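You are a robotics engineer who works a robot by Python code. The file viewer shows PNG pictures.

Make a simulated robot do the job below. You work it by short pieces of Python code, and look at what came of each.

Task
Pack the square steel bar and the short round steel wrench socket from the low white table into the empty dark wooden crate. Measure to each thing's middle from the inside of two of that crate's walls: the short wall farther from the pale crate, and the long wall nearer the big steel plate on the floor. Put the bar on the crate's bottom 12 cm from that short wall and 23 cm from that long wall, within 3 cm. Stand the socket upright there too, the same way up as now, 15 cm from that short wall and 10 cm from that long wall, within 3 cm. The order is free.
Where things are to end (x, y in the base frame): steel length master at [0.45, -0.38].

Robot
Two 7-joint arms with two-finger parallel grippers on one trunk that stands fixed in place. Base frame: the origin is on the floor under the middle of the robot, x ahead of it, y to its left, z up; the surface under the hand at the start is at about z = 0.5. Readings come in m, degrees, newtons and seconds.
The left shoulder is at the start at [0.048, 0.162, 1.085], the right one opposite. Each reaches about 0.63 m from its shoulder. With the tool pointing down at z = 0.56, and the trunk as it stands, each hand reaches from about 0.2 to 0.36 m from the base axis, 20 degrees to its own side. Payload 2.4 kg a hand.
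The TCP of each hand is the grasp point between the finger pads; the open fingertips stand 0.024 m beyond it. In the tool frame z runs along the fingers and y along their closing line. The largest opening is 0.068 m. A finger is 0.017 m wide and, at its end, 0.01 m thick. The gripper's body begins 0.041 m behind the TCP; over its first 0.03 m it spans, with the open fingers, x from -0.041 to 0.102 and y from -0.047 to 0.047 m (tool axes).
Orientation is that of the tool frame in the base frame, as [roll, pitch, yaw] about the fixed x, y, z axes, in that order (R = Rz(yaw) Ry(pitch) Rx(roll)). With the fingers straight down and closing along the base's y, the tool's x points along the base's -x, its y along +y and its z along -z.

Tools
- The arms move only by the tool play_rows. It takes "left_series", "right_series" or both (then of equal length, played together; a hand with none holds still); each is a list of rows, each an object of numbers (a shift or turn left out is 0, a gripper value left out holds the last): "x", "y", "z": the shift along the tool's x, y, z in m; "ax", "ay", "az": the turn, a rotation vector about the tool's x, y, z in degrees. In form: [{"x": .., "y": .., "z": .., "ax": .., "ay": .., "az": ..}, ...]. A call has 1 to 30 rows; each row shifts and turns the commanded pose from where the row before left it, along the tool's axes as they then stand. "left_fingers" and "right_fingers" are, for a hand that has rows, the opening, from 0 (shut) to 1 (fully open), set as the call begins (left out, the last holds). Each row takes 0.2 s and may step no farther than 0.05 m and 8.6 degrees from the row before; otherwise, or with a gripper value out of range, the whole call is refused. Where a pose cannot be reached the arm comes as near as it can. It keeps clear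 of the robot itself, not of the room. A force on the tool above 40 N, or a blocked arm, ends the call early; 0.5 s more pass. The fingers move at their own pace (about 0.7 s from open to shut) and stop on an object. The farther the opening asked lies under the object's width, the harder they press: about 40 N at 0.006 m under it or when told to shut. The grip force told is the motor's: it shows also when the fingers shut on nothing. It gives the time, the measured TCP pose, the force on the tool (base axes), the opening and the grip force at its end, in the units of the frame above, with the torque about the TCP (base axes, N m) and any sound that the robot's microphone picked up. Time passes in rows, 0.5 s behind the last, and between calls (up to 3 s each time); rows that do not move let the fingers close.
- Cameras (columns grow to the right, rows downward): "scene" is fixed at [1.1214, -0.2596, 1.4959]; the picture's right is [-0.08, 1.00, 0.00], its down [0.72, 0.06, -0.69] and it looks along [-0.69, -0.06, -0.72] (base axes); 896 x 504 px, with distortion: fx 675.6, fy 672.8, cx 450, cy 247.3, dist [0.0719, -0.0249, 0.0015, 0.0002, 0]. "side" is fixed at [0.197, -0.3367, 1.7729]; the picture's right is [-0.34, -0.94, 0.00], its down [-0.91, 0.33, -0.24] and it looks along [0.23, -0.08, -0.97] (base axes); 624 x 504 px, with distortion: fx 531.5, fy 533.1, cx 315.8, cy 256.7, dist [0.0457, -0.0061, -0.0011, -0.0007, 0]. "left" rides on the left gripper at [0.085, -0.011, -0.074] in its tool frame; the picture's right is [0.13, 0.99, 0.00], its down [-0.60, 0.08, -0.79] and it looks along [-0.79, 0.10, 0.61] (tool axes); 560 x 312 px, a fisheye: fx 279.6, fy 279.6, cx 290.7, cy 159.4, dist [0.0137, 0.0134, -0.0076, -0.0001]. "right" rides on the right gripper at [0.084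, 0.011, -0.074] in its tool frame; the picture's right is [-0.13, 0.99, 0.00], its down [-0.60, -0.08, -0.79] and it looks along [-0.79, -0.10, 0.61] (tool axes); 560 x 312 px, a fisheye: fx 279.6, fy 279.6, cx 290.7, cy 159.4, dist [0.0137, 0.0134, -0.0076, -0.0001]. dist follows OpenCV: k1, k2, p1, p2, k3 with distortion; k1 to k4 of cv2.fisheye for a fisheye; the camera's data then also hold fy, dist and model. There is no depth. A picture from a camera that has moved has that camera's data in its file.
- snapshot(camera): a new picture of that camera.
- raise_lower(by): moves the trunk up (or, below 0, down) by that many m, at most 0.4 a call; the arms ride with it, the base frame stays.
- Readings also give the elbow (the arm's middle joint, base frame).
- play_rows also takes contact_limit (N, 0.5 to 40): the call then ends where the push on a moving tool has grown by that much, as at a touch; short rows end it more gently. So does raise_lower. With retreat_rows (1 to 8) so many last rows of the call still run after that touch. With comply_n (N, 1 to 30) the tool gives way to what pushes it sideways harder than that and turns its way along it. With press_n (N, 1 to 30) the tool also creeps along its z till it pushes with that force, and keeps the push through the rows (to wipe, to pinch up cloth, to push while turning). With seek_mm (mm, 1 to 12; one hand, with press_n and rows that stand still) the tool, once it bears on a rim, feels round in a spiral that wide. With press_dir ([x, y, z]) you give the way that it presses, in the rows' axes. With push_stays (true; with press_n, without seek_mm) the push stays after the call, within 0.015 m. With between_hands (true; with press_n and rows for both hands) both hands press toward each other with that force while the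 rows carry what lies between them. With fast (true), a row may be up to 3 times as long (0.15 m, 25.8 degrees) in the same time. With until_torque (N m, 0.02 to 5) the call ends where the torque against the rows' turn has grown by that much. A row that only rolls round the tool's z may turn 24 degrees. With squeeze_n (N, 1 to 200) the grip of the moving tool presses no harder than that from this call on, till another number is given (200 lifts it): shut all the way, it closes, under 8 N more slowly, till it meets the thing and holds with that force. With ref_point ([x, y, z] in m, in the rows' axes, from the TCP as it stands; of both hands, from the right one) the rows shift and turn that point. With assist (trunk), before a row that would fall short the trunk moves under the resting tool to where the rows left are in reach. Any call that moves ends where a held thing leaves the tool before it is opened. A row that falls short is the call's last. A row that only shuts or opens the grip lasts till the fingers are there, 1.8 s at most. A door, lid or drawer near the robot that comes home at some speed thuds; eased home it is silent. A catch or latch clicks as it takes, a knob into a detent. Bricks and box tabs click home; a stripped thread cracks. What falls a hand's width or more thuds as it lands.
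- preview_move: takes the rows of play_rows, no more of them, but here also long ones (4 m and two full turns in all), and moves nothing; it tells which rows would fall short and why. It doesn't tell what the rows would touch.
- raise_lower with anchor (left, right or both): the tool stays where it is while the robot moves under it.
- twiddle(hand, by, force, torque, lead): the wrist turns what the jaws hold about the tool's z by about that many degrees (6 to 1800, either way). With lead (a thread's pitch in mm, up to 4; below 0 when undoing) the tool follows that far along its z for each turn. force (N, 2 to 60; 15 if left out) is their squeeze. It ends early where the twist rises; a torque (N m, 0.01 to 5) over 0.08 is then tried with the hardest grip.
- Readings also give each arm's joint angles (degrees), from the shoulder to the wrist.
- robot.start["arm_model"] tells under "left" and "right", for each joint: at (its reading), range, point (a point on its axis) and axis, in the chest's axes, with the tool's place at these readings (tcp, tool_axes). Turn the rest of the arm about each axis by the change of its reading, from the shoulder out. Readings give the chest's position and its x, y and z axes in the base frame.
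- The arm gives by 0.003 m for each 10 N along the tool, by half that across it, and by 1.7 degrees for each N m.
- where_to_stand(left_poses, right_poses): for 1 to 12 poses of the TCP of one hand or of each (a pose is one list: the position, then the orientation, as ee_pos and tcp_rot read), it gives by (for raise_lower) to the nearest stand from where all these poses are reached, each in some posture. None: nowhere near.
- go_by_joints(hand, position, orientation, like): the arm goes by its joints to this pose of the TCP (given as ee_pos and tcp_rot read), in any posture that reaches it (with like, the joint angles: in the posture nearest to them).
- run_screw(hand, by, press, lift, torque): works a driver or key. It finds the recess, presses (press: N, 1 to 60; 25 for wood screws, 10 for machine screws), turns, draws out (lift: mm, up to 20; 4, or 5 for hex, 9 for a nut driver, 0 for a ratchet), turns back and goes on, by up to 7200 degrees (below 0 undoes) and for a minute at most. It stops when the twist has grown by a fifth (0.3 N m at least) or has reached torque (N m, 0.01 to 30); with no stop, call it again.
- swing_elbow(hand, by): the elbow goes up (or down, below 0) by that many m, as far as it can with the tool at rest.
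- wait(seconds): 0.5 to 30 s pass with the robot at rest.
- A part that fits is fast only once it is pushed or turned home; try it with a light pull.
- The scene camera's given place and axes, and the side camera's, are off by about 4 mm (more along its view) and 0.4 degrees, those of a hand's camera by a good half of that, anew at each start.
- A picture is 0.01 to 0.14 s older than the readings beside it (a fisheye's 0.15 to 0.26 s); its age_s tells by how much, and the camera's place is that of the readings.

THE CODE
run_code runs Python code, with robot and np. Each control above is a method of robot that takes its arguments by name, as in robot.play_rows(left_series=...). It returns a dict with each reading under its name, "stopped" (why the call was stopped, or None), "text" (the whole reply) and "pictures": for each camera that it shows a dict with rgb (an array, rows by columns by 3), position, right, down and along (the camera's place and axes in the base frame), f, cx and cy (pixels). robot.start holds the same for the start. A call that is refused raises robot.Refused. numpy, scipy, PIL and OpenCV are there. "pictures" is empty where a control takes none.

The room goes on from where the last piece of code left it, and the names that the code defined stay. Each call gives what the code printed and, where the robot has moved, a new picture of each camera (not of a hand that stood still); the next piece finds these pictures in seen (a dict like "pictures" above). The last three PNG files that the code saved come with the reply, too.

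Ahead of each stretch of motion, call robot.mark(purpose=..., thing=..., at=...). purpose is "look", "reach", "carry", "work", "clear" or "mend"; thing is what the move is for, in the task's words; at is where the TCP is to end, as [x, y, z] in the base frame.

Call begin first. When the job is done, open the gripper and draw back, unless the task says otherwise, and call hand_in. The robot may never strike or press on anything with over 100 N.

Request:
begin()

```text
The code runs in /workdir/runs/start0.
t: 0.0
left_ee_pos: [0.2751, -0.0219, 0.9044]
left_tcp_rot: [179.9, -0.1, -180.0]
left_force: [0.1, 0.4, 0.7]
left_wrist_torque: [-0.01, 0.03, -0.03]
left_finger_gap: 0.0681
left_finger_force: 0.0
left_joint angles: [69.5, 11.0, -67.5, 115.6, 71.1, -115.4, 95.0]
left_elbow: [0.2667, 0.1841, 0.9833]
right_ee_pos: [0.182, -0.2723, 0.8168]
right_tcp_rot: [-179.9, -0.1, -179.8]
right_force: [0.9, -0.2, -0.2]
right_wrist_torque: [-0.01, 0.01, 0.04]
right_finger_gap: 0.068
right_finger_force: 0.1
right_joint angles: [-35.2, 53.3, 24.0, 142.7, 55.3, -97.6, 29.5]
right_elbow: [-0.0251, -0.3599, 0.9689]
trunk travel left (down, up): [-0.3, 0.55]
chest position: [0.0316, -0.0022, 1.0867]
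chest axes: [[0.9931, 0.0006, -0.1175], [-0.0004, 1.0, 0.0019], [0.1175, -0.0018, 0.9931]]
at 0 s; pictures: scene, right, left, side
```

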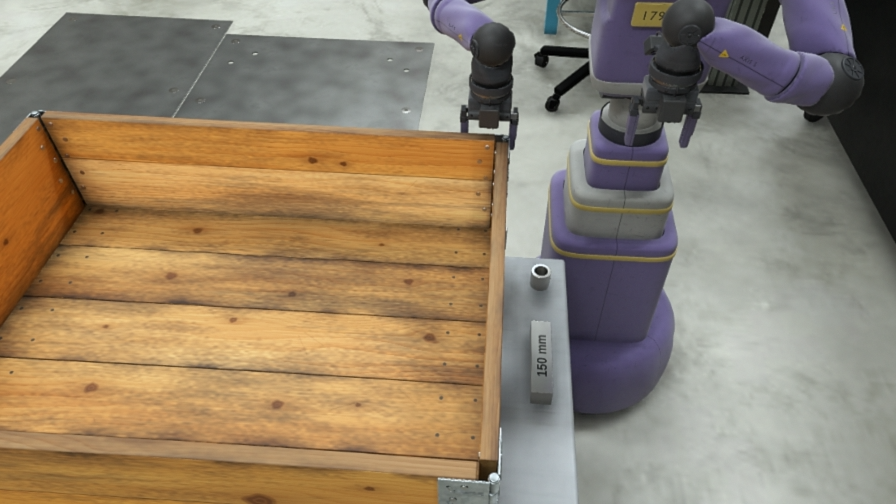

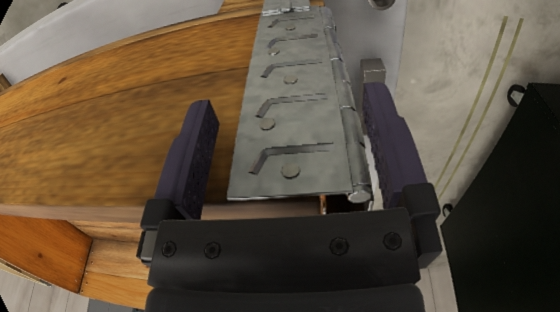

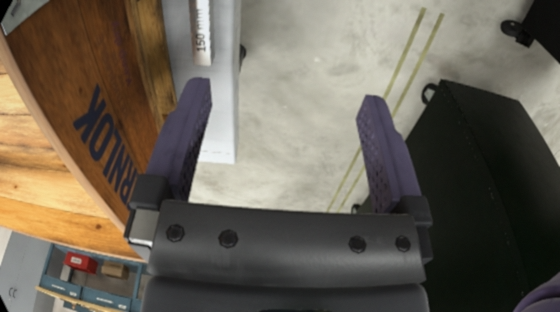

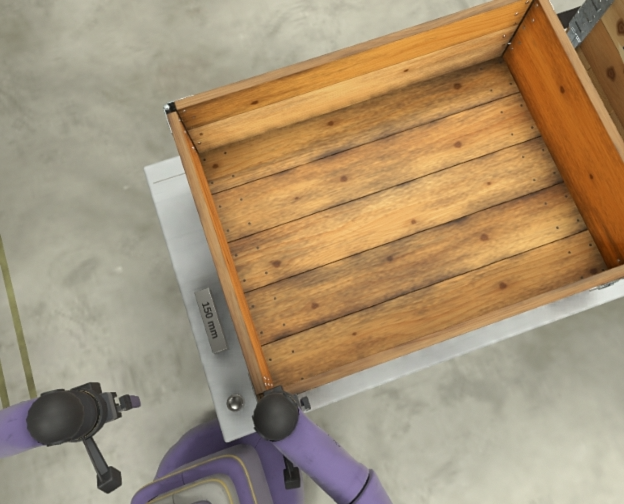

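```python
from PIL import Image
import cv2, json
print(robot.start.keys())
for k,v in robot.start.items():
    if k not in ('pictures','text'): print(k,v)
P=robot.start['pictures']
for c in P:
    print(c,{k:v for k,v in P[c].items() if k!='rgb'})
    Image.fromarray(P[c]['rgb']).save(f'{c}0.png')
def crop(p,box,s,name):
    im=Image.fromarray(p['rgb']).crop(box); im=im.resize((im.width*s,im.height*s),Image.BICUBIC); im.save(name)
crop(P['scene'],(0,0,896,504),2,'a.png')
crop(P['side'],(0,0,624,504),3,'b.png')
```

```text
dict_keys(['stopped', 'text', 't', 'left_ee_pos', 'left_tcp_rot', 'left_force', 'left_wrist_torque', 'left_finger_gap', 'left_finger_force', 'left_joint angles', 'left_elbow', 'right_ee_pos', 'right_tcp_rot', 'right_force', 'right_wrist_torque', 'right_finger_gap', 'right_finger_force', 'right_joint angles', 'right_elbow', 'trunk travel left (down, up)', 'chest position', 'chest axes', 'pictures', 'arm_model'])
stopped None
t 0.0
left_ee_pos [0.2751, -0.0219, 0.9044]
left_tcp_rot [179.9, -0.1, -180.0]
left_force [0.1, 0.4, 0.7]
left_wrist_torque [-0.01, 0.03, -0.03]
left_finger_gap 0.0681
left_finger_force 0.0
left_joint angles [69.5, 11.0, -67.5, 115.6, 71.1, -115.4, 95.0]
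left_elbow [0.2667, 0.1841, 0.9833]
right_ee_pos [0.182, -0.2723, 0.8168]
right_tcp_rot [-179.9, -0.1, -179.8]
right_force [0.9, -0.2, -0.2]
right_wrist_torque [-0.01, 0.01, 0.04]
right_finger_gap 0.068
right_finger_force 0.1
right_joint angles [-35.2, 53.3, 24.0, 142.7, 55.3, -97.6, 29.5]
right_elbow [-0.0251, -0.3599, 0.9689]
trunk travel left (down, up) [-0.3, 0.55]
chest position [0.0316, -0.0022, 1.0867]
chest axes [[0.9931, 0.0006, -0.1175], [-0.0004, 1.0, 0.0019], [0.1175, -0.0018, 0.9931]]
arm_model {'left': {'at': [69.47, 10.97, -67.46, 115.62, 71.13, -115.37, 95.0], 'range': [[-66.0, 170.0], [-23.0, 147.0], [-147.0, 147.0], [2.0, 144.0], [-164.0, 164.0], [-115.0, 115.0], [-172.0, 172.0]], 'point': [[0.0163, 0.1031, -0.0002], [0.0163, 0.1642, -0.0003], [0.0823, 0.1778, -0.0248], [0.2443, 0.1858, -0.0741], [0.2603, 0.1165, -0.0492], [0.2408, -0.0185, 0.0136], [0.2474, -0.0186, -0.041]], 'axis': [[-0.0002, -1.0, 0.0018], [0.3475, 0.0016, 0.9377], [-0.9206, -0.1895, 0.3415], [-0.2526, -0.378, -0.8907], [0.1295, 0.8991, -0.4182], [-0.989, 0.0868, -0.1195], [-0.1198, 0.0025, 0.9928]], 'slides': [False, False, False, False, False, False, False], 'tcp': [0.2607, -0.0189, -0.1512], 'tool_axes': [[-0.9928, -0.0004, -0.1198], [-0.0001, 1.0, -0.0025], [0.1198, -0.0025, -0.9928]]}, 'right': {'at': [-35.22, 53.29, 24.0, 142.71, 55.35, -97.61, 29.49], 'range': [[-66.0, 170.0], [-23.0, 147.0], [-147.0, 147.0], [2.0, 144.0], [-164.0, 164.0], [-115.0, 115.0], [-172.0, 172.0]], 'point': [[0.0162, -0.0991, 0.0002], [0.0162, -0.1602, 0.0003], [-0.0084, -0.2178, -0.0347], [-0.0414, -0.3586, -0.1232], [0.032, -0.3417, -0.1198], [0.1581, -0.268, -0.0849], [0.1647, -0.2683, -0.1395]], 'axis': [[-0.0002, -1.0, 0.0018], [-0.819, 0.0012, 0.5739], [-0.3432, -0.8025, -0.488], [0.0871, -0.5445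, 0.8342], [0.8396, 0.4908, 0.2327], [0.4906, -0.8691, 0.063], [0.1199, -0.0043, -0.9928]], 'slides': [False, False, False, False, False, False, False], 'tcp': [0.178, -0.2687, -0.2497], 'tool_axes': [[-0.9928, -0.0027, -0.1199], [-0.0022, 1.0, -0.0046], [0.1199, -0.0043, -0.9928]]}}
scene {'position': array([ 1.1214, -0.2596,  1.4959]), 'right': array([-0.0798,  0.9968,  0.    ]), 'down': array([ 0.7183,  0.0575, -0.6934]), 'along': array([-0.6911, -0.0553, -0.7206]), 'f': 675.6, 'cx': 450.0, 'cy': 247.3, 'fy': 672.8, 'dist': array([ 0.0719, -0.0249,  0.0015,  0.0002,  0.    ]), 'model': 'radial', 'age_s': 0.129}
right {'position': array([ 0.0964, -0.2607,  0.8901]), 'right': array([ 0.1269,  0.9919, -0.0018]), 'down': array([ 0.606 , -0.0762,  0.7918]), 'along': array([ 0.7853, -0.1016, -0.6108]), 'f': 279.6, 'cx': 290.7, 'cy': 159.4, 'fy': 279.6, 'dist': array([ 0.0137,  0.0134, -0.0076, -0.0001]), 'model': 'fisheye', 'age_s': 0.206}
left {'position': array([ 0.1914, -0.0349,  0.9796]), 'right': array([-1.302e-01,  9.915e-01, -3.000e-04]), 'down': array([0.6035, 0.0794, 0.7934]), 'along': array([ 0.7866,  0.1031, -0.6087]), 'f': 279.6, 'cx': 290.7, 'cy': 159.4, 'fy': 279.6, 'dist': array([ 0.0137,  0.0134, -0.0076, -0.0001]), 'model': 'fisheye', 'age_s': 0.217}
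side {'position': array([ 0.197 , -0.3367,  1.7729]), 'right': array([-0.3363, -0.9417,  0.    ]), 'down': array([-0.914 ,  0.3264, -0.2408]), 'along': array([ 0.2268, -0.081 , -0.9706]), 'f': 531.5, 'cx': 315.8, 'cy': 256.7, 'fy': 533.1, 'dist': array([ 0.0457, -0.0061, -0.0011, -0.0007,  0.    ]), 'model': 'radial', 'age_s': 0.119}
at 0 s; pictures: side0.png, a.png, b.png
```

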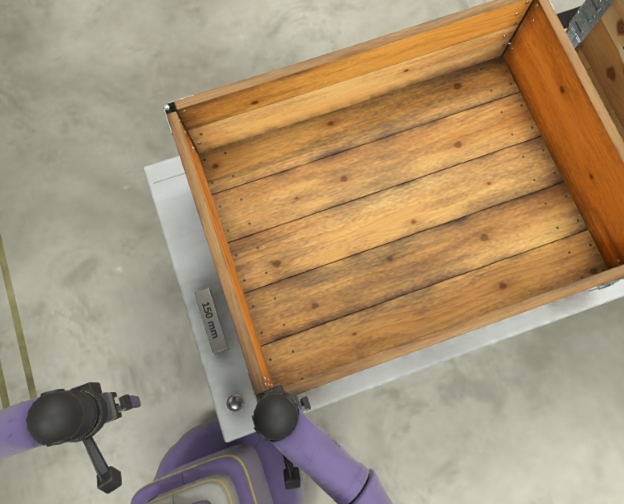

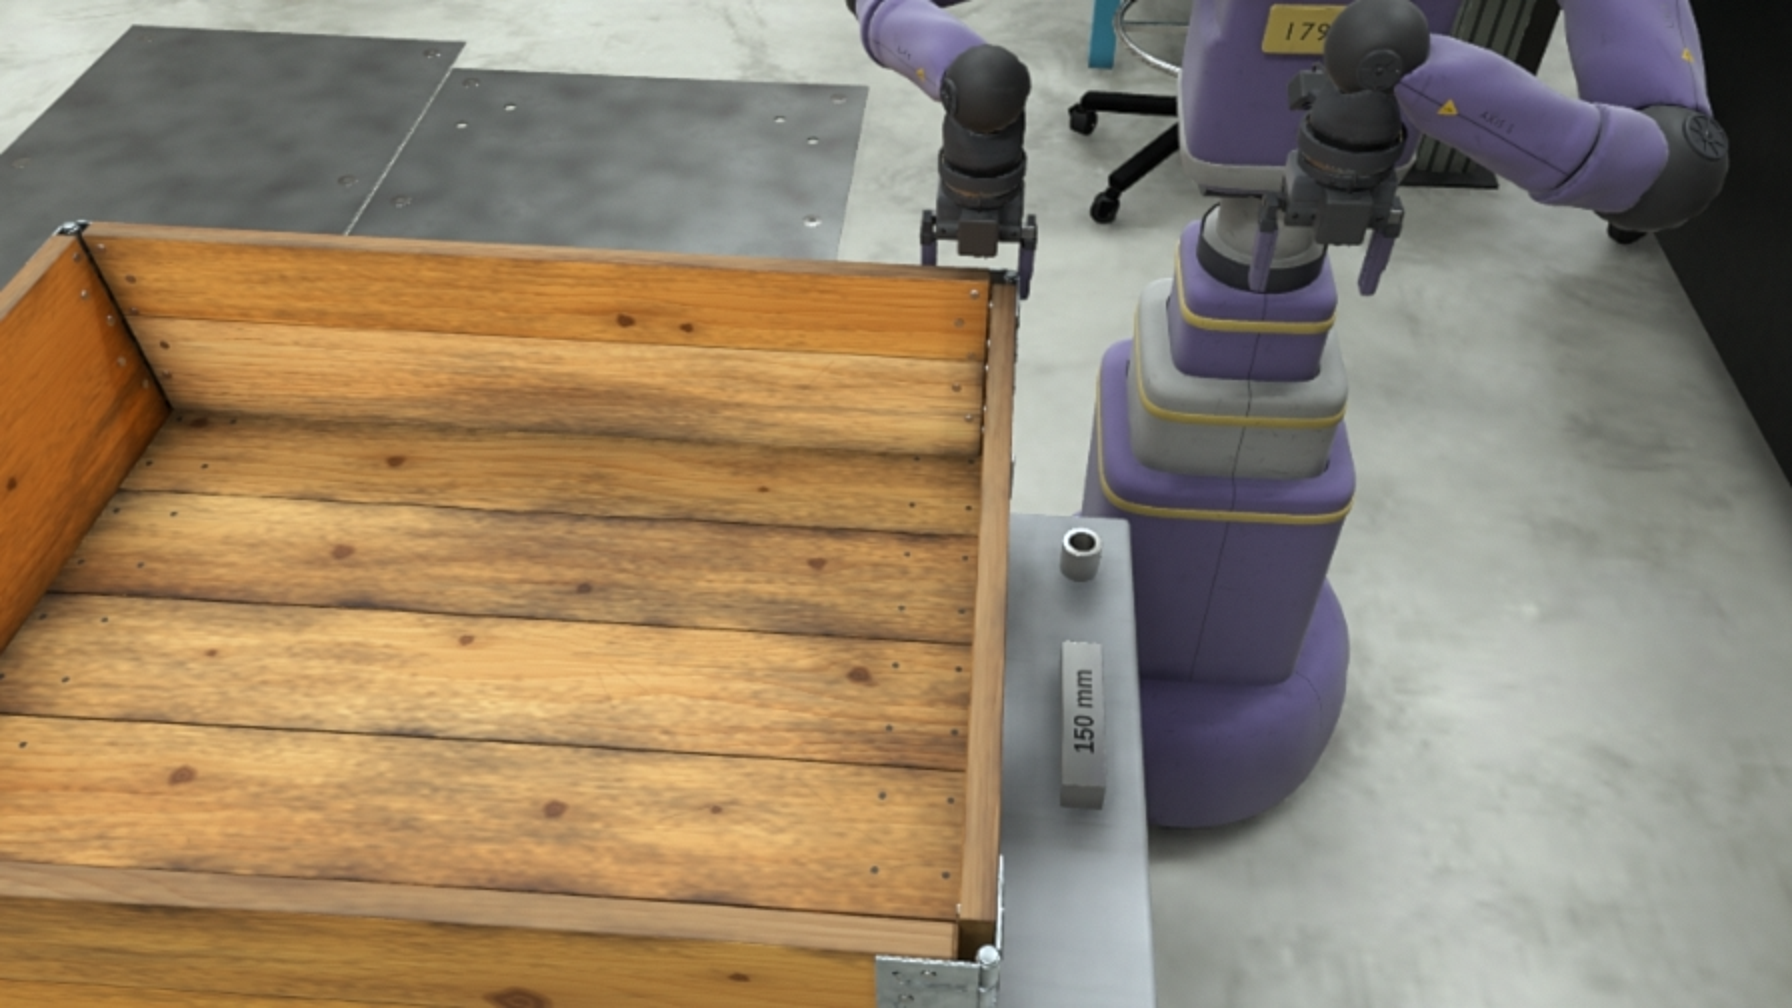

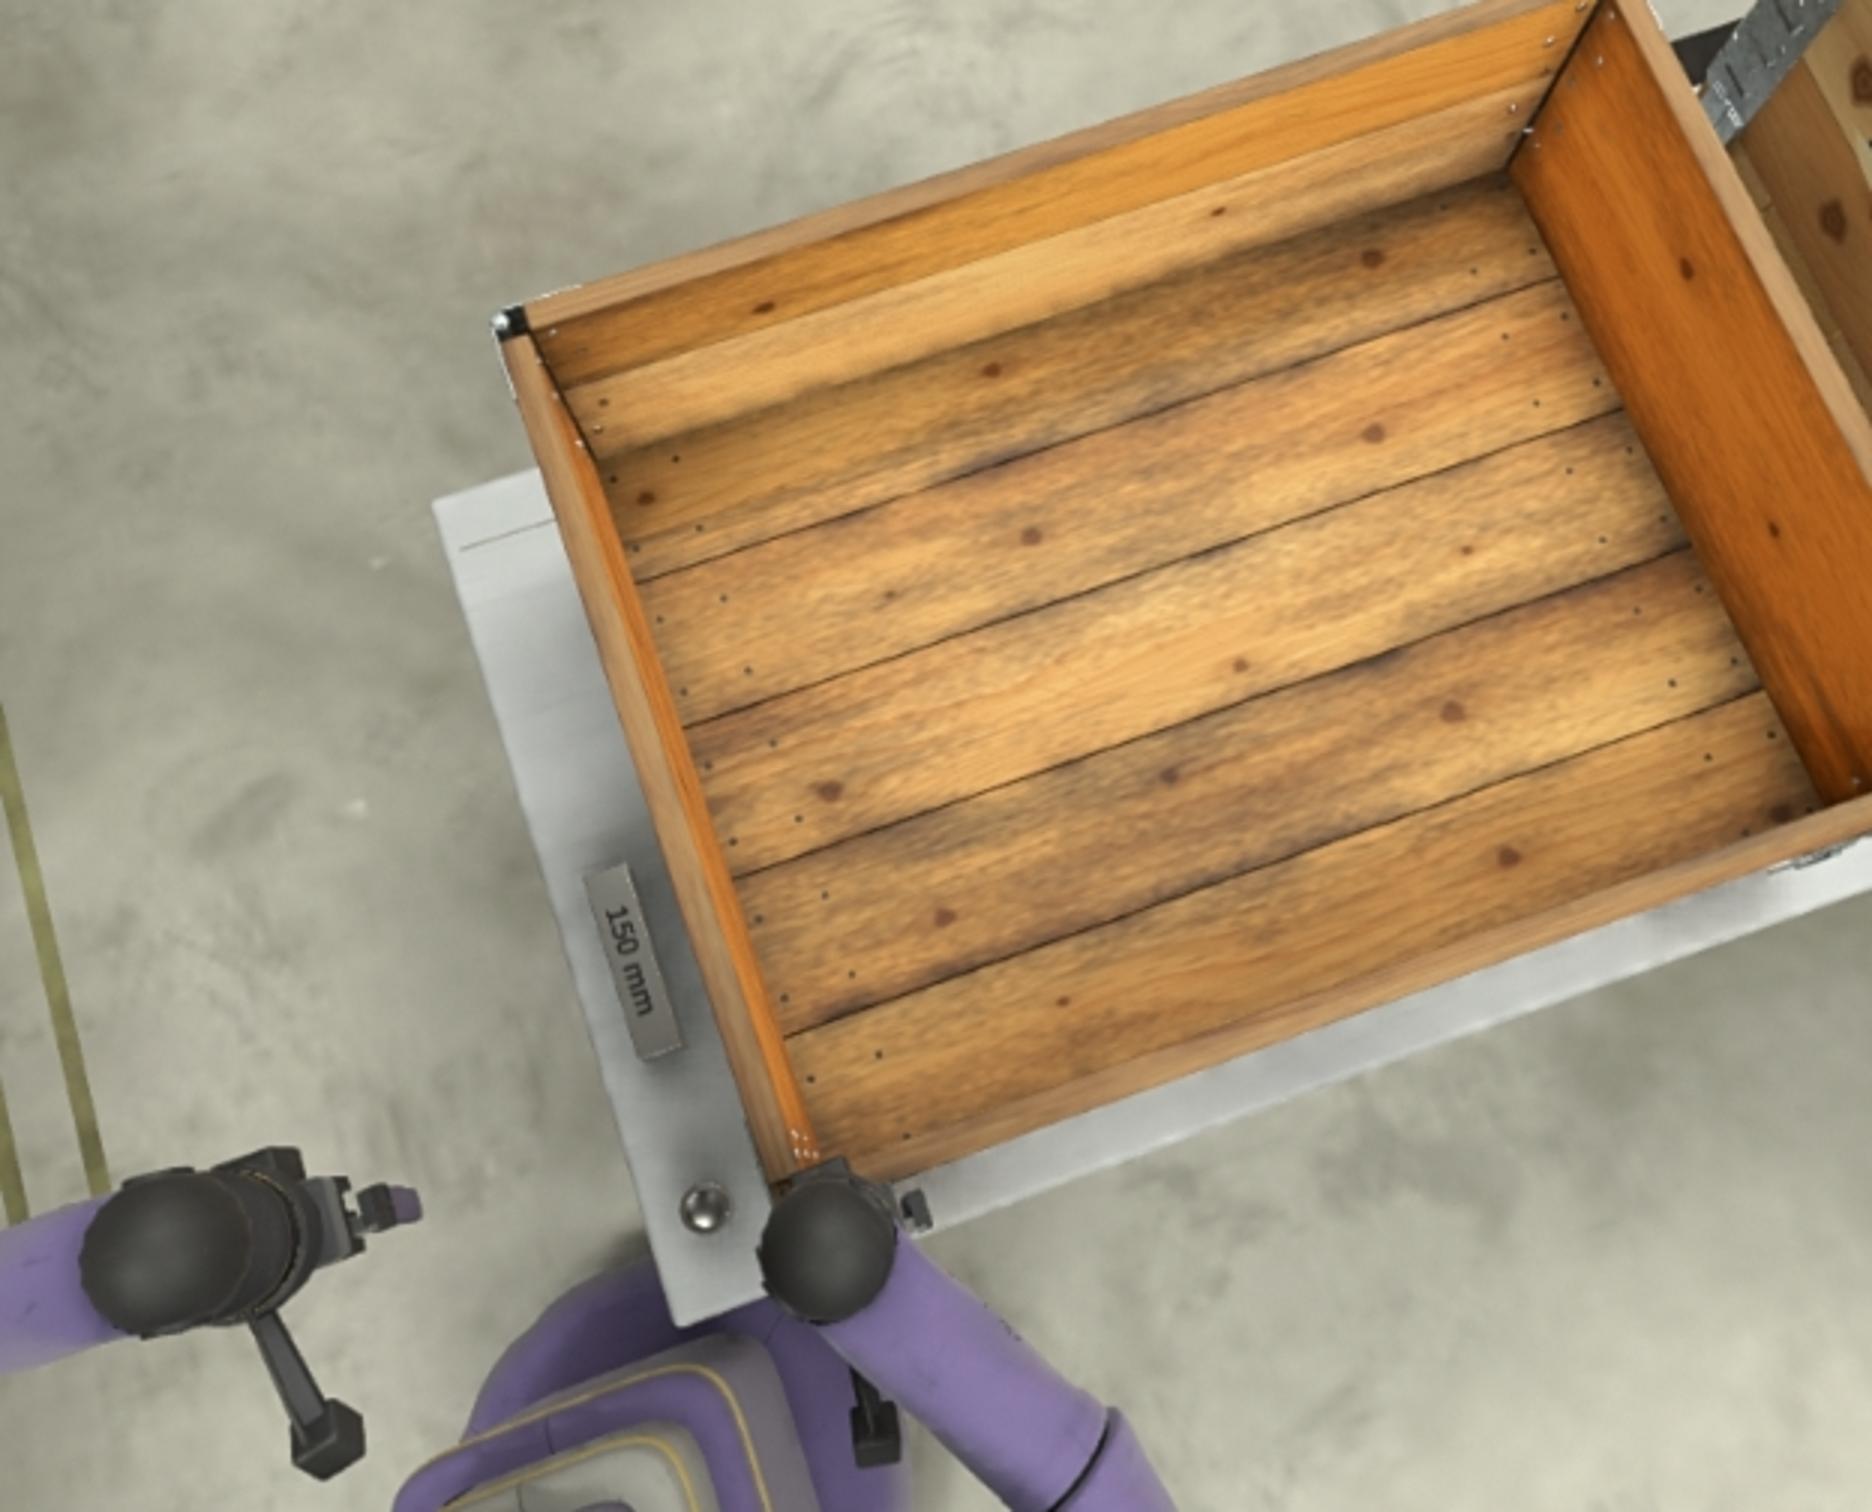

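```python
from scipy.spatial.transform import Rotation as Rot
def K(p): return np.array([[p['f'],0,p['cx']],[0,p['fy'],p['cy']],[0,0,1.]])
def RM(p):
    M=np.array([p['right'],p['down'],p['along']],float); u,s,vt=np.linalg.svd(M); return u@vt
def ray(p,uv):
    a=np.array([[uv]],float)
    if p['model']=='fisheye': n=cv2.fisheye.undistortPoints(a,K(p),np.array(p['dist'],float))[0,0]
    else: n=cv2.undistortPoints(a,K(p),np.array(p['dist'],float))[0,0]
    d=RM(p).T@np.array([n[0],n[1],1]); return np.array(p['position'],float),d/np.linalg.norm(d)
def proj(p,X):
    X=np.atleast_2d(np.array(X,float)); c=(X-p['position'])@RM(p).T
    if p['model']=='fisheye':
        r=np.hypot(c[:,0],c[:,1]); th=np.arctan2(r,c[:,2]); k=p['dist']
        td=th*(1+k[0]*th**2+k[1]*th**4+k[2]*th**6+k[3]*th**8)
        return np.c_[p['f']*td*c[:,0]/r+p['cx'],p['fy']*td*c[:,1]/r+p['cy']]
    return cv2.projectPoints(c,np.zeros(3),np.zeros(3),K(p),np.array(p['dist'],float))[0][:,0]
def onz(p,uv,z):
    o,d=ray(p,uv); return o+d*(z-o[2])/d[2]
def tri(*obs):
    A=np.zeros((3,3));b=np.zeros(3);rs=[]
    for p,uv in obs:
        o,d=ray(p,uv);M=np.eye(3)-np.outer(d,d);A+=M;b+=M@o;rs.append((o,M))
    X=np.linalg.solve(A,b); return X.round(4),[round(float(np.linalg.norm(M@(X-o))),4) for o,M in rs]
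sc=P['scene'];sd=P['side']
a=lambda u,v:((u+.5)/2-.5,(v+.5)/2-.5)
b=lambda u,v:((u+.5)/3-.5,(v+.5)/3-.5)
for n,x,y in [('knot1',(858,675),(829,791)),('knot2',(817,564),(945,917)),('knot3',(554,809),(1031,536)),('knot4',(181,775),(1374,433)),('knot5',(343,552),(1452,712)),('knot6',(395,461),(1509,857)),('knot7',(763,489),(1063,1001)),
  ('table corner',(1128,520),(677,1326)),('socket top',(1081,541),(705,1208)),('bar top front L',(1104,787),(584,876)),('bar top front R',(1061,785),(626,862)),('bar top rear L',(1102,644),(644,1060)),('bar top rear R',(1063,642),(683,1046)),
  ('hinge pin',(988,955),(501,324)),('short wall top end in',(960,919),(527,335)),('short wall top end out',(996,921),(503,342))]:
    print(n,tri((sc,a(*x)),(sd,b(*y))))
crop(sc,(470,240,600,420),7,'a.png')
crop(sd,(170,270,320,450),7,'b.png')
crop(P['left'],(0,0,560,312),3,'c.png')
```

```text
knot1 (array([ 0.4822, -0.3445,  0.6191]), [0.0002, 0.0002])
knot2 (array([ 0.365 , -0.3932,  0.6153]), [0.0009, 0.0009])
knot3 (array([ 0.6199, -0.5543,  0.6209]), [0.0012, 0.0012])
knot4 (array([ 0.6093, -0.8355,  0.6197]), [0.0022, 0.0022])
knot5 (array([ 0.3823, -0.8025,  0.6154]), [0.0025, 0.0025])
knot6 (array([ 0.2674, -0.7977,  0.6131]), [0.0024, 0.0024])
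knot7 (array([ 0.279 , -0.4531,  0.6153]), [0.0008, 0.0008])
table corner (array([ 0.1579, -0.1016,  0.4738]), [0.0002, 0.0002])
socket top (array([ 0.2322, -0.1546,  0.5191]), [0.0006, 0.0006])
bar top front L (array([ 0.5064, -0.1401,  0.5199]), [0.0002, 0.0002])
bar top front R (array([ 0.5065, -0.1748,  0.5182]), [0.0006, 0.0006])
bar top rear L (array([ 0.3535, -0.1396,  0.5143]), [0.0022, 0.0022])
bar top rear R (array([ 0.3536, -0.1729,  0.5139]), [0.0004, 0.0004])
hinge pin (array([ 0.8013, -0.2405,  0.8209]), [0.0008, 0.0008])
short wall top end in (array([ 0.7852, -0.2553,  0.8257]), [0.0001, 0.0001])
short wall top end out (array([ 0.7851, -0.2379,  0.8263]), [0.0016, 0.0016])
at 0 s; pictures: a.png, b.png, c.png
```

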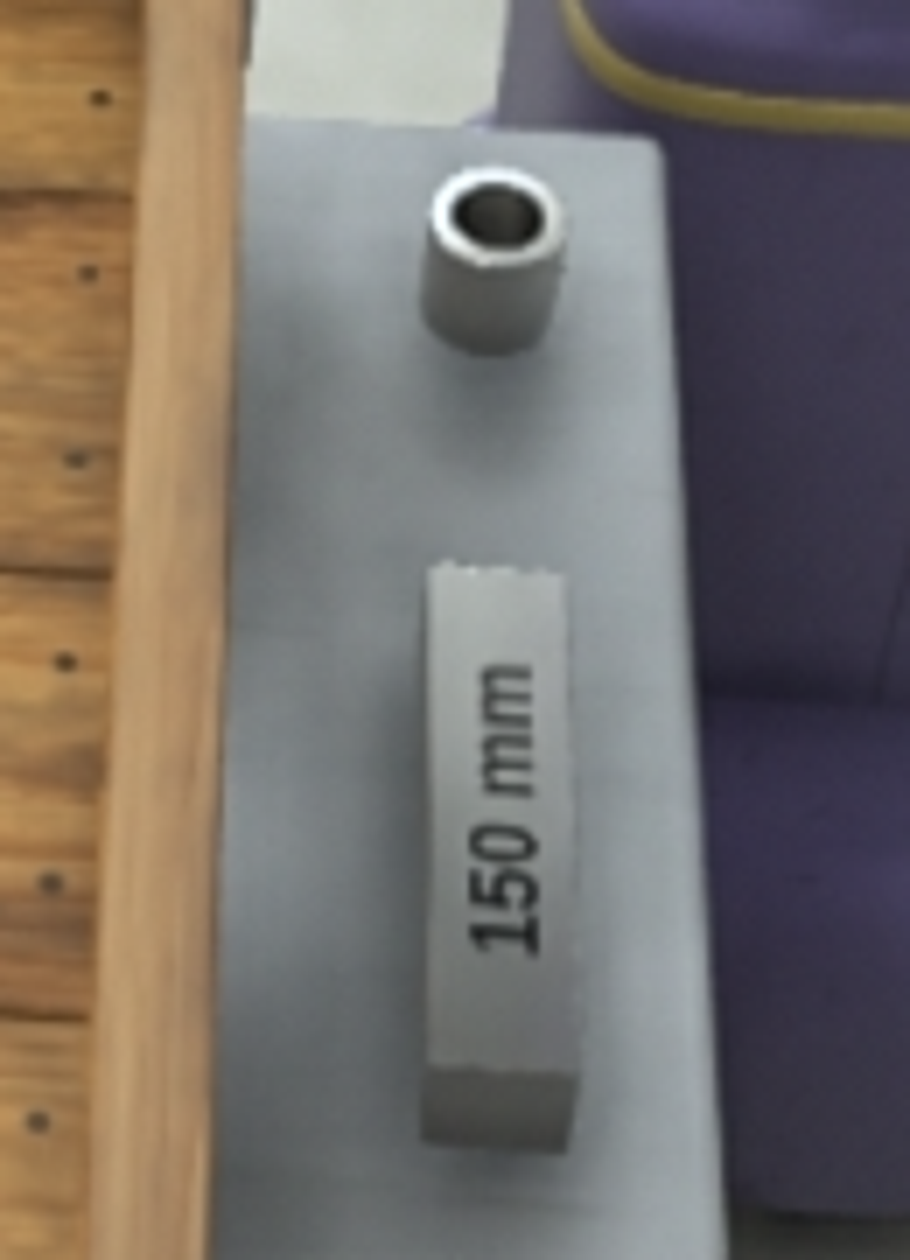

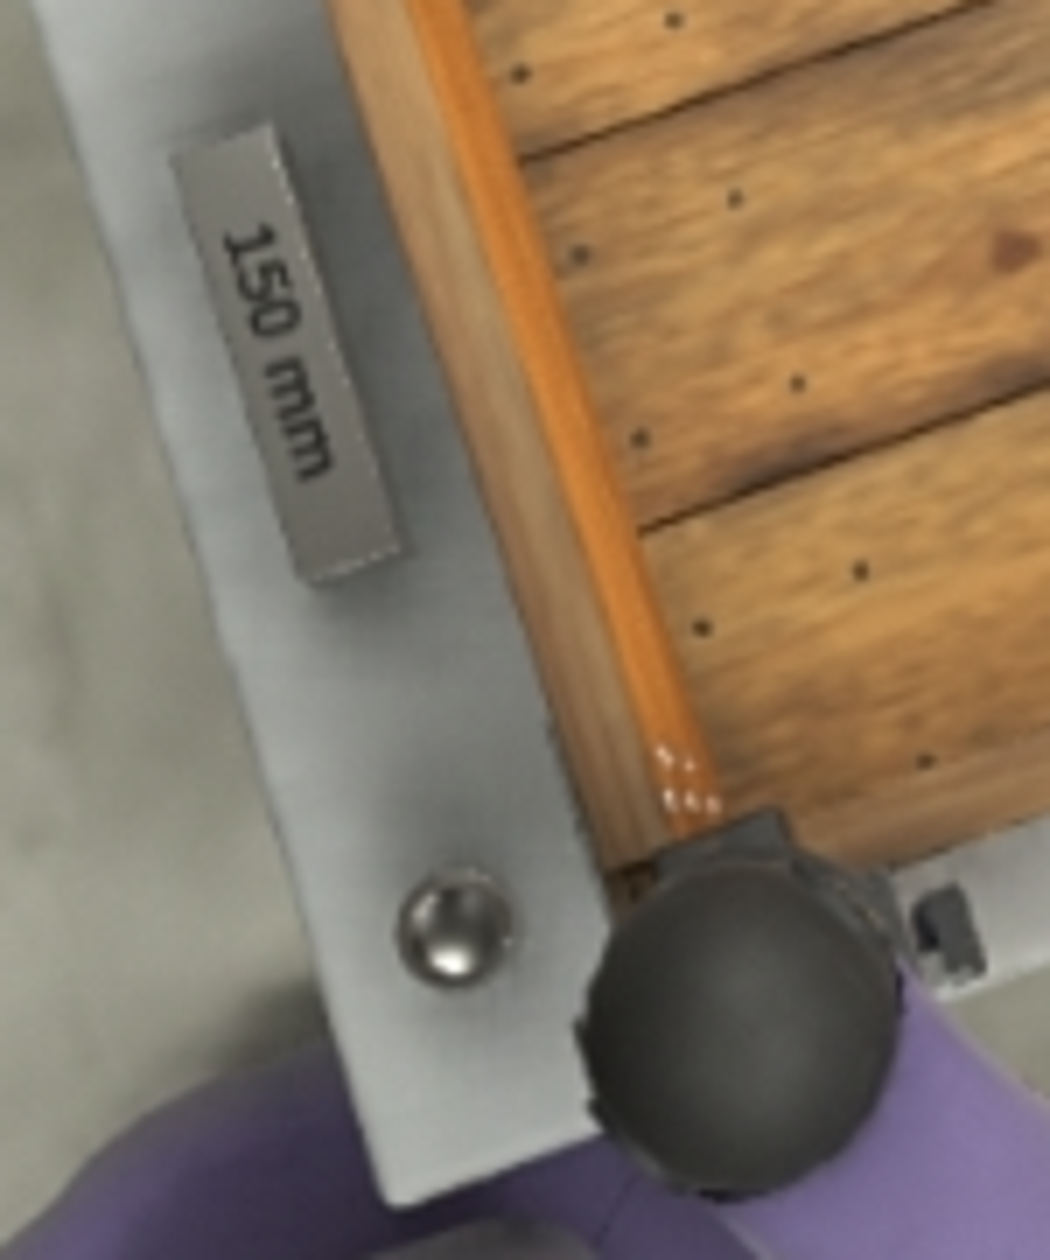

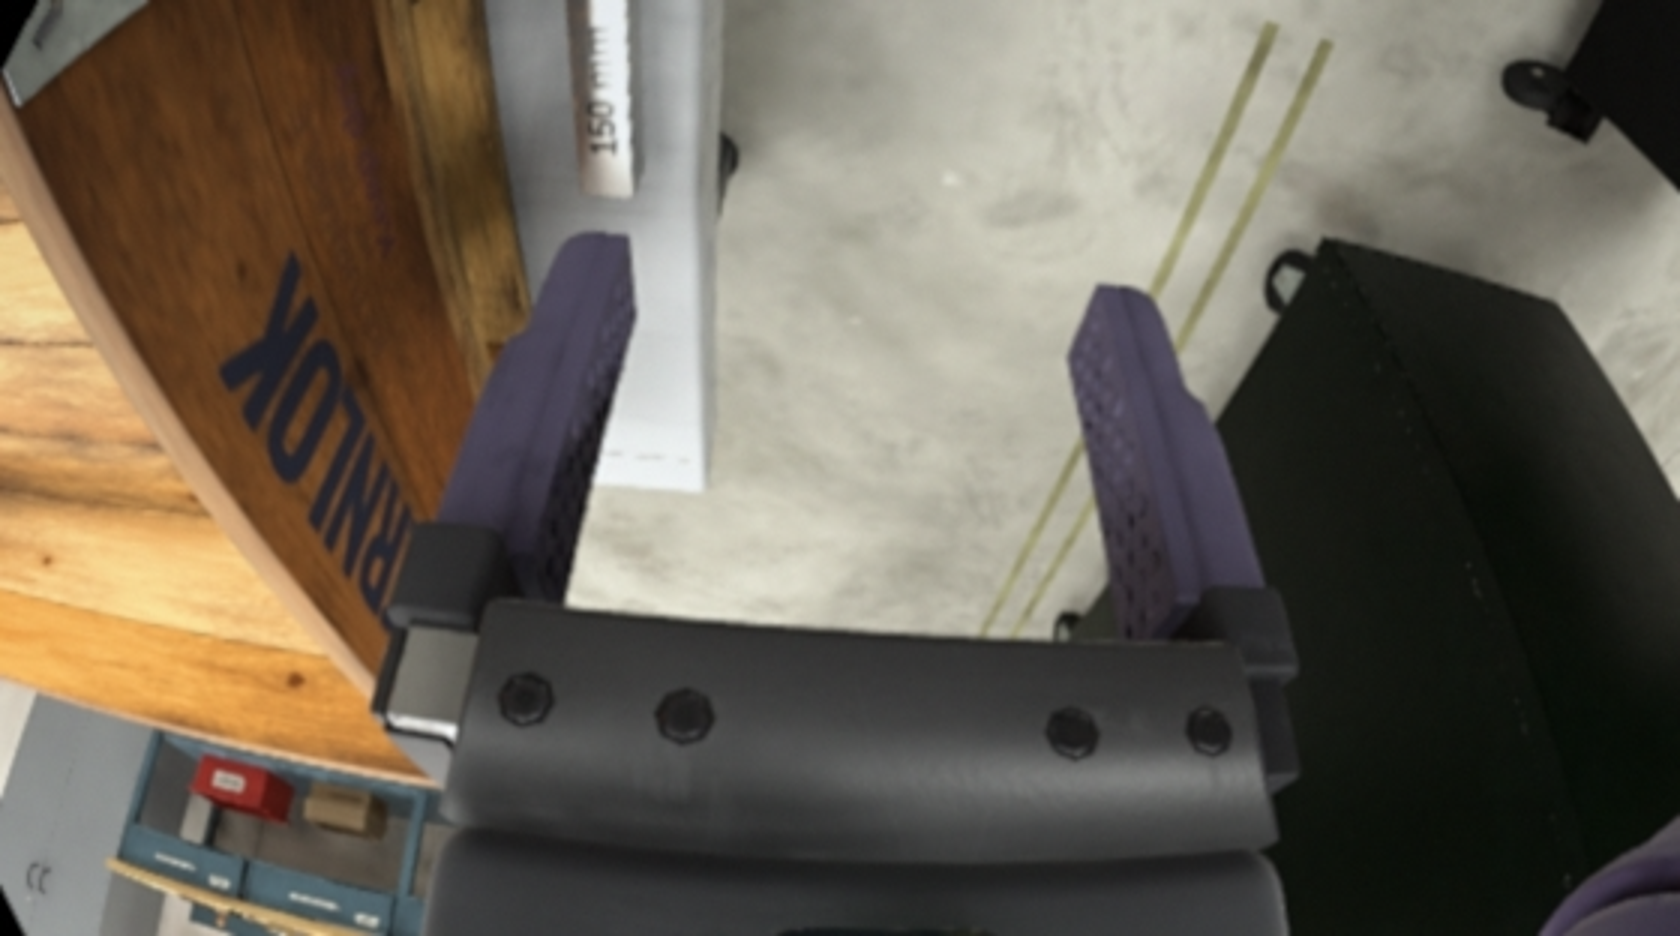

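```python
AM=robot.start['arm_model']
def chest(r): return np.array(r['chest position']),np.array(r['chest axes']).T
def fk(hand,q,cp,cR):
    m=AM[hand];R=np.eye(3);t=np.zeros(3);pts=[]
    for i in range(7):
        p=np.array(m['point'][i]);ax=np.array(m['axis'][i]);ax/=np.linalg.norm(ax)
        pts.append(R@p+t)
        Ri=Rot.from_rotvec(ax*np.radians(q[i]-m['at'][i])).as_matrix()
        t=R@(p-Ri@p)+t;R=R@Ri
    tcp=R@np.array(m['tcp'])+t;TR=R@np.array(m['tool_axes']).T
    return cp+cR@tcp,cR@TR,np.array([cp+cR@p for p in pts])
S=robot.start
cp,cR=chest(S)
for h in('left','right'):
    t,R,pts=fk(h,S[h+'_joint angles'],cp,cR);print(t,R.round(3),pts.round(3),sep='\n')
    t,R,pts=fk(h,[0]*7,np.zeros(3),np.eye(3));print(t,R.round(3),pts.round(3),sep='\n')
for n,p in [('sock',[0.232,-0.155,0.505,180,0,180]),('bar',[0.43,-0.157,0.505,180,0,180]),('barplace',[0.45,-0.38,0.645,180,0,180]),('sockplace',[0.32,-0.407,0.645,180,0,180]),('over',[0.44,-0.25,0.89,180,0,180])]:
    for h in('right','left'):
        r=robot.where_to_stand(**{h+'_poses':[p]});print(n,h,r['text'])
print(robot.preview_move(right_series=[{'z':-0.08},{'x':-0.05,'y':0.117},{'z':0.38}]))
for n,x,z in [('near wall top outer',(980,268),.82),('near wall top inner',(980,283),.82),('near wall top outer far',(95,223),.82),('near inner far',(90,237),.82),('floor edge',(975,457),.616),('floor edge',(175,410),.616),('short in',(993,285),.82),('short out',(1016,286),.82)]:
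    print(n,onz(sc,a(*x),z).round(4))
for n,x,z in [('near wall top outer',(900,1182),.82),('near wall top outer',(1760,875),.82),('near wall top inner',(1820,808),.82),('near wall top inner',(930,1135),.82),('short out',(770,1182),.82),('short in',(794,1172),.82)]:
    print(n,onz(sd,b(*x),z).round(4))
```

```text
[ 0.27297716 -0.02039297  0.90578197]
[[-1.    -0.001  0.003]
 [-0.001  1.     0.001]
 [-0.003  0.001 -1.   ]]
[[ 0.048  0.101  1.085]
 [ 0.048  0.162  1.085]
 [ 0.11   0.176  1.053]
 [ 0.265  0.184  0.985]
 [ 0.284  0.115  1.008]
 [ 0.272 -0.021  1.072]
 [ 0.273 -0.02   1.017]]
[ 0.0183991   0.16306941 -0.62628716]
[[-1.     0.     0.003]
 [ 0.     1.    -0.002]
 [-0.003 -0.002 -1.   ]]
[[ 0.016  0.103 -0.   ]
 [ 0.016  0.164 -0.   ]
 [ 0.017  0.164 -0.072]
 [ 0.043  0.164 -0.239]
 [ 0.017  0.164 -0.31 ]
 [ 0.018  0.163 -0.46 ]
 [ 0.018  0.163 -0.515]]
[ 0.1793402  -0.27050755  0.81733567]
[[-1.    -0.003  0.003]
 [-0.003  1.    -0.003]
 [-0.003 -0.003 -1.   ]]
[[ 0.048 -0.101  1.085]
 [ 0.048 -0.162  1.085]
 [ 0.019 -0.22   1.053]
 [-0.024 -0.361  0.969]
 [ 0.05  -0.344  0.963]
 [ 0.179 -0.27   0.983]
 [ 0.179 -0.27   0.928]]
[ 0.01833173 -0.16140071 -0.62582974]
[[-1.     0.     0.003]
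 [ 0.     1.    -0.002]
 [-0.003 -0.002 -1.   ]]
[[ 0.016 -0.099  0.   ]
 [ 0.016 -0.16   0.   ]
 [ 0.016 -0.16  -0.071]
 [ 0.043 -0.161 -0.239]
 [ 0.017 -0.161 -0.31 ]
 [ 0.018 -0.161 -0.46 ]
 [ 0.018 -0.161 -0.515]]
sock right by: -0.1
sock left by: -0.2
bar right by: -0.2
bar left by: None
barplace right by: -0.2
barplace left by: None
sockplace right by: -0.2
sockplace left by: None
over right by: -0.1
over left by: None
{'stopped': None, 'text': 'right hand would fall short: row 1, 2, 3 (row 1: joint 4 at its end (1 is at the shoulder); short by 0.065 m and 0.0 degrees; another posture of the arm reaches the last pose; with assist the robot looks for a place from which the rows are in reach)', 'right hand would fall short': 'row 1, 2, 3 (row 1: joint 4 at its end (1 is at the shoulder); short by 0.065 m and 0.0 degrees; another posture of the arm reaches the last pose; with assist the robot looks for a place from which the rows are in reach)', 'pictures': {}}
near wall top outer [ 0.2069 -0.2668  0.82  ]
near wall top inner [ 0.2272 -0.266   0.82  ]
near wall top outer far [ 0.2092 -1.0104  0.82  ]
near inner far [ 0.2288 -1.0048  0.82  ]
floor edge [ 0.2228 -0.2621  0.616 ]
floor edge [ 0.2197 -1.0194  0.616 ]
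short in [ 0.2291 -0.2554  0.82  ]
short out [ 0.229  -0.2367  0.82  ]
near wall top outer [ 0.1994 -0.3079  0.82  ]
near wall top outer [ 0.1954 -0.8531  0.82  ]
near wall top inner [ 0.2204 -0.9051  0.82  ]
near wall top inner [ 0.2184 -0.333   0.82  ]
short out [ 0.2248 -0.2373  0.82  ]
short in [ 0.2254 -0.2521  0.82  ]
at 0 s; pictures: scene, side
```

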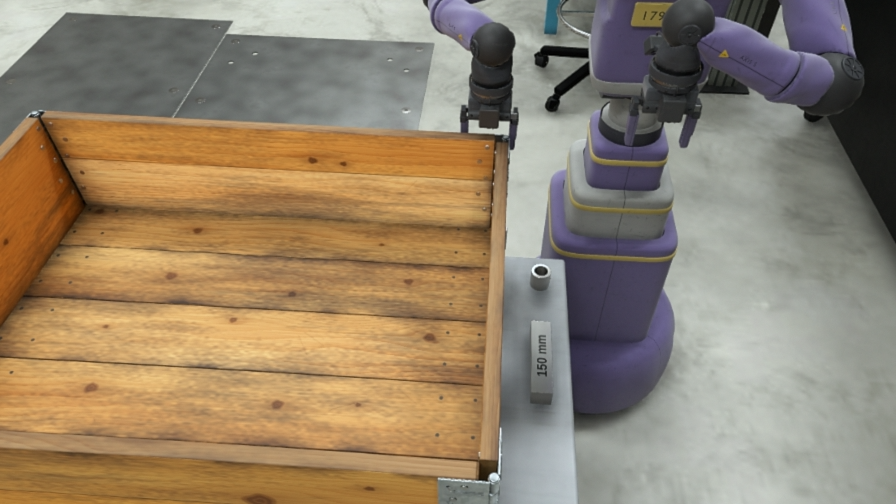

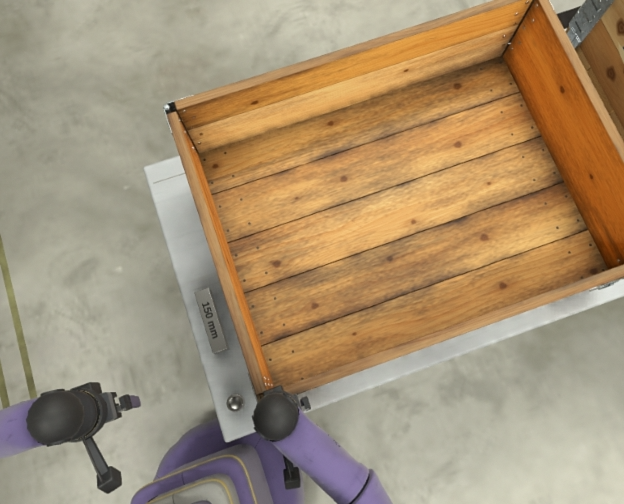

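```python
import time
t0=time.time()
def wts(p,h='right'):
    r=robot.where_to_stand(**{h+'_poses':[list(map(float,p))]});return r.get('by')
for z in (1.0,0.89,0.75,0.64,0.505):
    print(z,[(x,wts([x,-0.162,z,180,0,180])) for x in (0.25,0.3,0.35,0.4,0.45,0.5,0.55,0.6,0.65,0.7,0.75)],round(time.time()-t0,1))
```

```text
1.0 [(0.25, 0.0), (0.3, 0.0), (0.35, 0.0), (0.4, 0.0), (0.45, 0.0), (0.5, None), (0.55, None), (0.6, None), (0.65, None), (0.7, None), (0.75, None)] 1.3
0.89 [(0.25, 0.0), (0.3, 0.0), (0.35, 0.0), (0.4, 0.0), (0.45, -0.1), (0.5, None), (0.55, None), (0.6, None), (0.65, None), (0.7, None), (0.75, None)] 2.7
0.75 [(0.25, 0.0), (0.3, 0.0), (0.35, 0.0), (0.4, -0.1), (0.45, -0.2), (0.5, -0.2), (0.55, None), (0.6, None), (0.65, None), (0.7, None), (0.75, None)] 4.0
0.64 [(0.25, 0.0), (0.3, -0.1), (0.35, -0.1), (0.4, -0.2), (0.45, -0.2), (0.5, -0.2), (0.55, None), (0.6, None), (0.65, None), (0.7, None), (0.75, None)] 5.3
0.505 [(0.25, -0.1), (0.3, -0.2), (0.35, -0.2), (0.4, -0.2), (0.45, -0.2), (0.5, None), (0.55, None), (0.6, None), (0.65, None), (0.7, None), (0.75, None)] 6.6
at 0 s; pictures: scene, side
```

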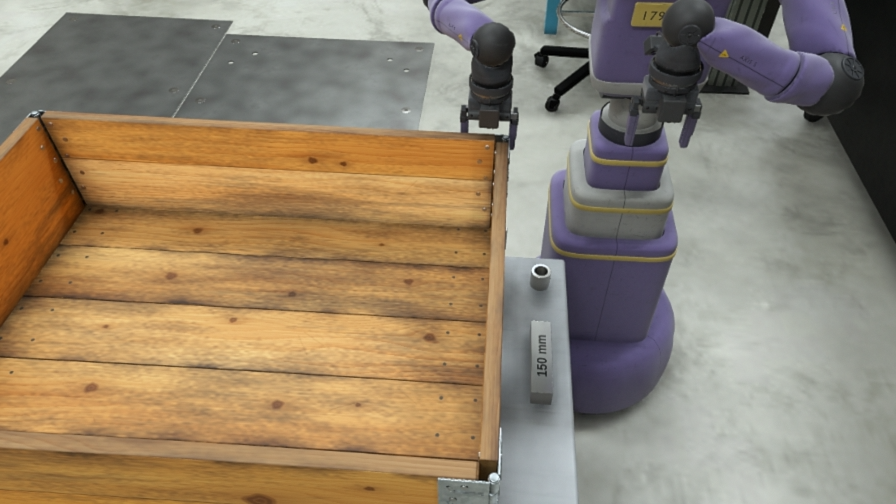

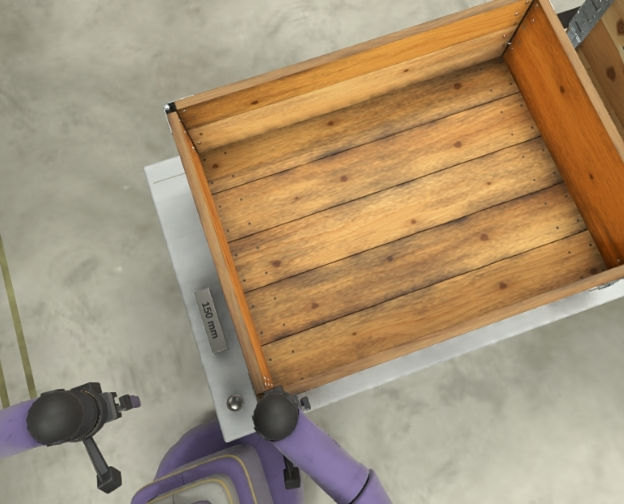

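```python
from scipy.optimize import least_squares
def bound(z,by):
    lo,hi=0.2,0.6
    ok=lambda x:(lambda v:v is not None and by-1e-6<=v<=0)(wts([x,-0.162,z,180,0,180]))
    if not ok(lo): return None
    for i in range(8):
        m=(lo+hi)/2
        if ok(m):lo=m
        else:hi=m
    return lo
for by,zs in [(0,(0.6,0.7,0.8,0.9)),(-0.1,(0.5,0.6,0.7,0.8)),(-0.2,(0.4,0.5,0.6,0.7)),(-0.3,(0.3,0.4,0.5,0.6))]:
    pts=[(bound(z,by),z+0.166) for z in zs];pts=np.array([p for p in pts if p[0]])
    f=least_squares(lambda v:np.hypot(pts[:,0]-v[0],pts[:,1]-v[1])-v[2],[0.05,1.08+by,0.45])
    print(by,pts.round(3).tolist(),f.x.round(3),f.fun.round(3))
```

```text
0 [[0.242, 0.766], [0.35, 0.866], [0.402, 0.966]] [0.045 1.086 0.376] [0. 0. 0.]
-0.1 [[0.262, 0.666], [0.369, 0.766], [0.42, 0.866], [0.439, 0.966]] [0.062 0.986 0.377] [ 0. -0.  0. -0.]
-0.2 [[0.469, 0.666], [0.511, 0.766], [0.527, 0.866]] [0.096 0.882 0.43 ] [0. 0. 0.]
-0.3 [[0.469, 0.666], [0.511, 0.766]] [0.077 0.89  0.452] [ 0. -0.]
at 0 s; pictures: scene, side
```

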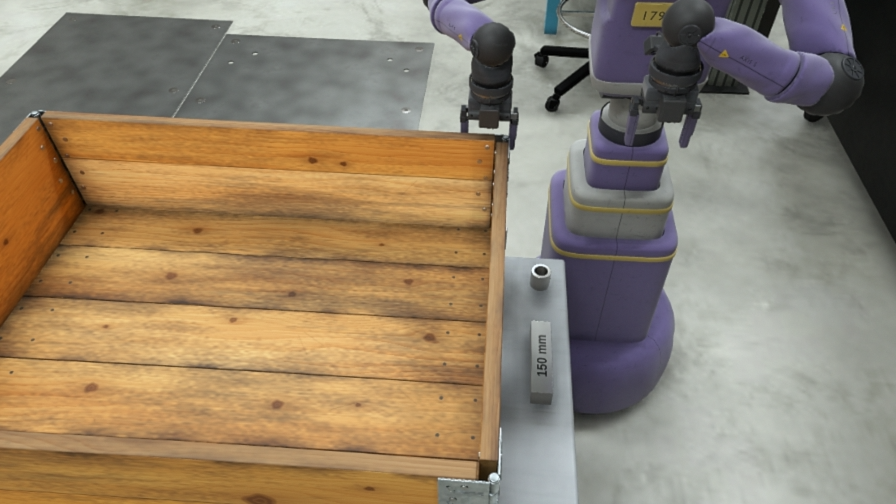

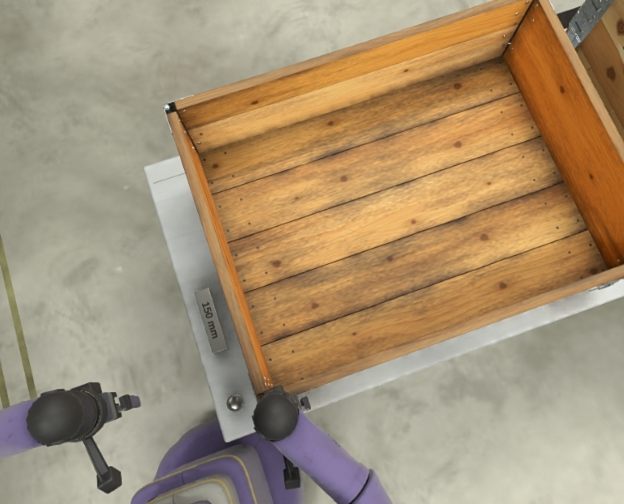

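```python
RIM=0.824
BOX={'short':(np.array([0.197,-0.257,0.47]),np.array([0.81,-0.233,RIM])),
     'near':(np.array([0.197,-1.04,0.47]),np.array([0.224,-0.233,RIM])),
     'floor':(np.array([0.2,-1.04,0.47]),np.array([0.8,-0.24,0.617])),
     'table':(np.array([0.157,-1.8,0.42]),np.array([0.83,-0.10,0.479]))}
def sdf(X,bx):
    lo,hi=bx;q=np.maximum(lo-X,X-hi);return np.linalg.norm(np.maximum(q,0),axis=-1)+np.minimum(q.max(-1),0)
def seg(p,q,r0,r1,n=8): return [np.r_[p+(q-p)*s,r0+(r1-r0)*s] for s in np.linspace(0,1,n)]
def boxpts(lo,hi,n=4):
    g=np.array(np.meshgrid(*[np.linspace(l,h,n) for l,h in zip(lo,hi)])).reshape(3,-1).T;return g
TOOL={'fing':np.r_[boxpts([-.009,.03,-.045],[.009,.047,.024],3),boxpts([-.009,-.047,-.045],[.009,-.03,.024],3)],
      'body':np.r_[boxpts([-.025,-.049,-.09],[.025,.049,-.041]),boxpts([-.043,-.02,-.09],[.0,.02,-.041],3)],
      'cam':boxpts([.066,-.01,-.1],[.106,.032,-.056],3)}
def spheres(h,q,cp,cR):
    t,R,p=fk(h,q,cp,cR)
    d={'upper':np.array(seg(p[1],p[2],.048,.046,3)+seg(p[2],p[3],.046,.043)),'fore':np.array(seg(p[3],p[4],.043,.039,4)+seg(p[4],p[5],.039,.033)),'wrist':np.array(seg(p[5],t-R[:,2]*.09,.034,.035,4))}
    for k,v in TOOL.items():
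        v=v*np.array([1,1 if h=='right' else -1,1]);d[k]=np.c_[t+v@R.T,np.zeros(len(v))]
    return d
def clear(q,cp,cR,walls=('short','near')):
    d=spheres('right',q,cp,cR)
    return {k:round(float(min((sdf(v[:,:3],BOX[w])-v[:,3]).min() for w in walls)),3) for k,v in d.items()}
def overlay(p,r,name,s=2):
    im=cv2.resize(p['rgb'],None,fx=s,fy=s,interpolation=cv2.INTER_CUBIC).copy();cp,cR=chest(r)
    for h in('left','right'):
        for k,v in spheres(h,r[h+'_joint angles'],cp,cR).items():
            uv=proj(p,v[:,:3]);dep=(v[:,:3]-p['position'])@p['along']
            for u,rr,dd in zip(uv,v[:,3],dep): cv2.circle(im,tuple(((u+.5)*s).astype(int).tolist()),max(1,int(rr/dd*p['f']*s)),(0,255,0),1)
    for w in('short','near'):
        lo,hi=BOX[w];c=np.array([[lo[0],lo[1]],[hi[0],lo[1]],[hi[0],hi[1]],[lo[0],hi[1]],[lo[0],lo[1]]])
        for i in range(4):
            X=np.c_[np.linspace(c[i],c[i+1],20),np.full(20,RIM)];cv2.polylines(im,[((proj(p,X)+.5)*s).astype(np.int32)],False,(0,0,255),1)
    Image.fromarray(im).save(name)
overlay(sc,S,'a.png');overlay(sd,S,'b.png');crop(P['right'],(0,0,560,312),3,'c.png')
```

```text
at 0 s; pictures: a.png, b.png, c.png
```

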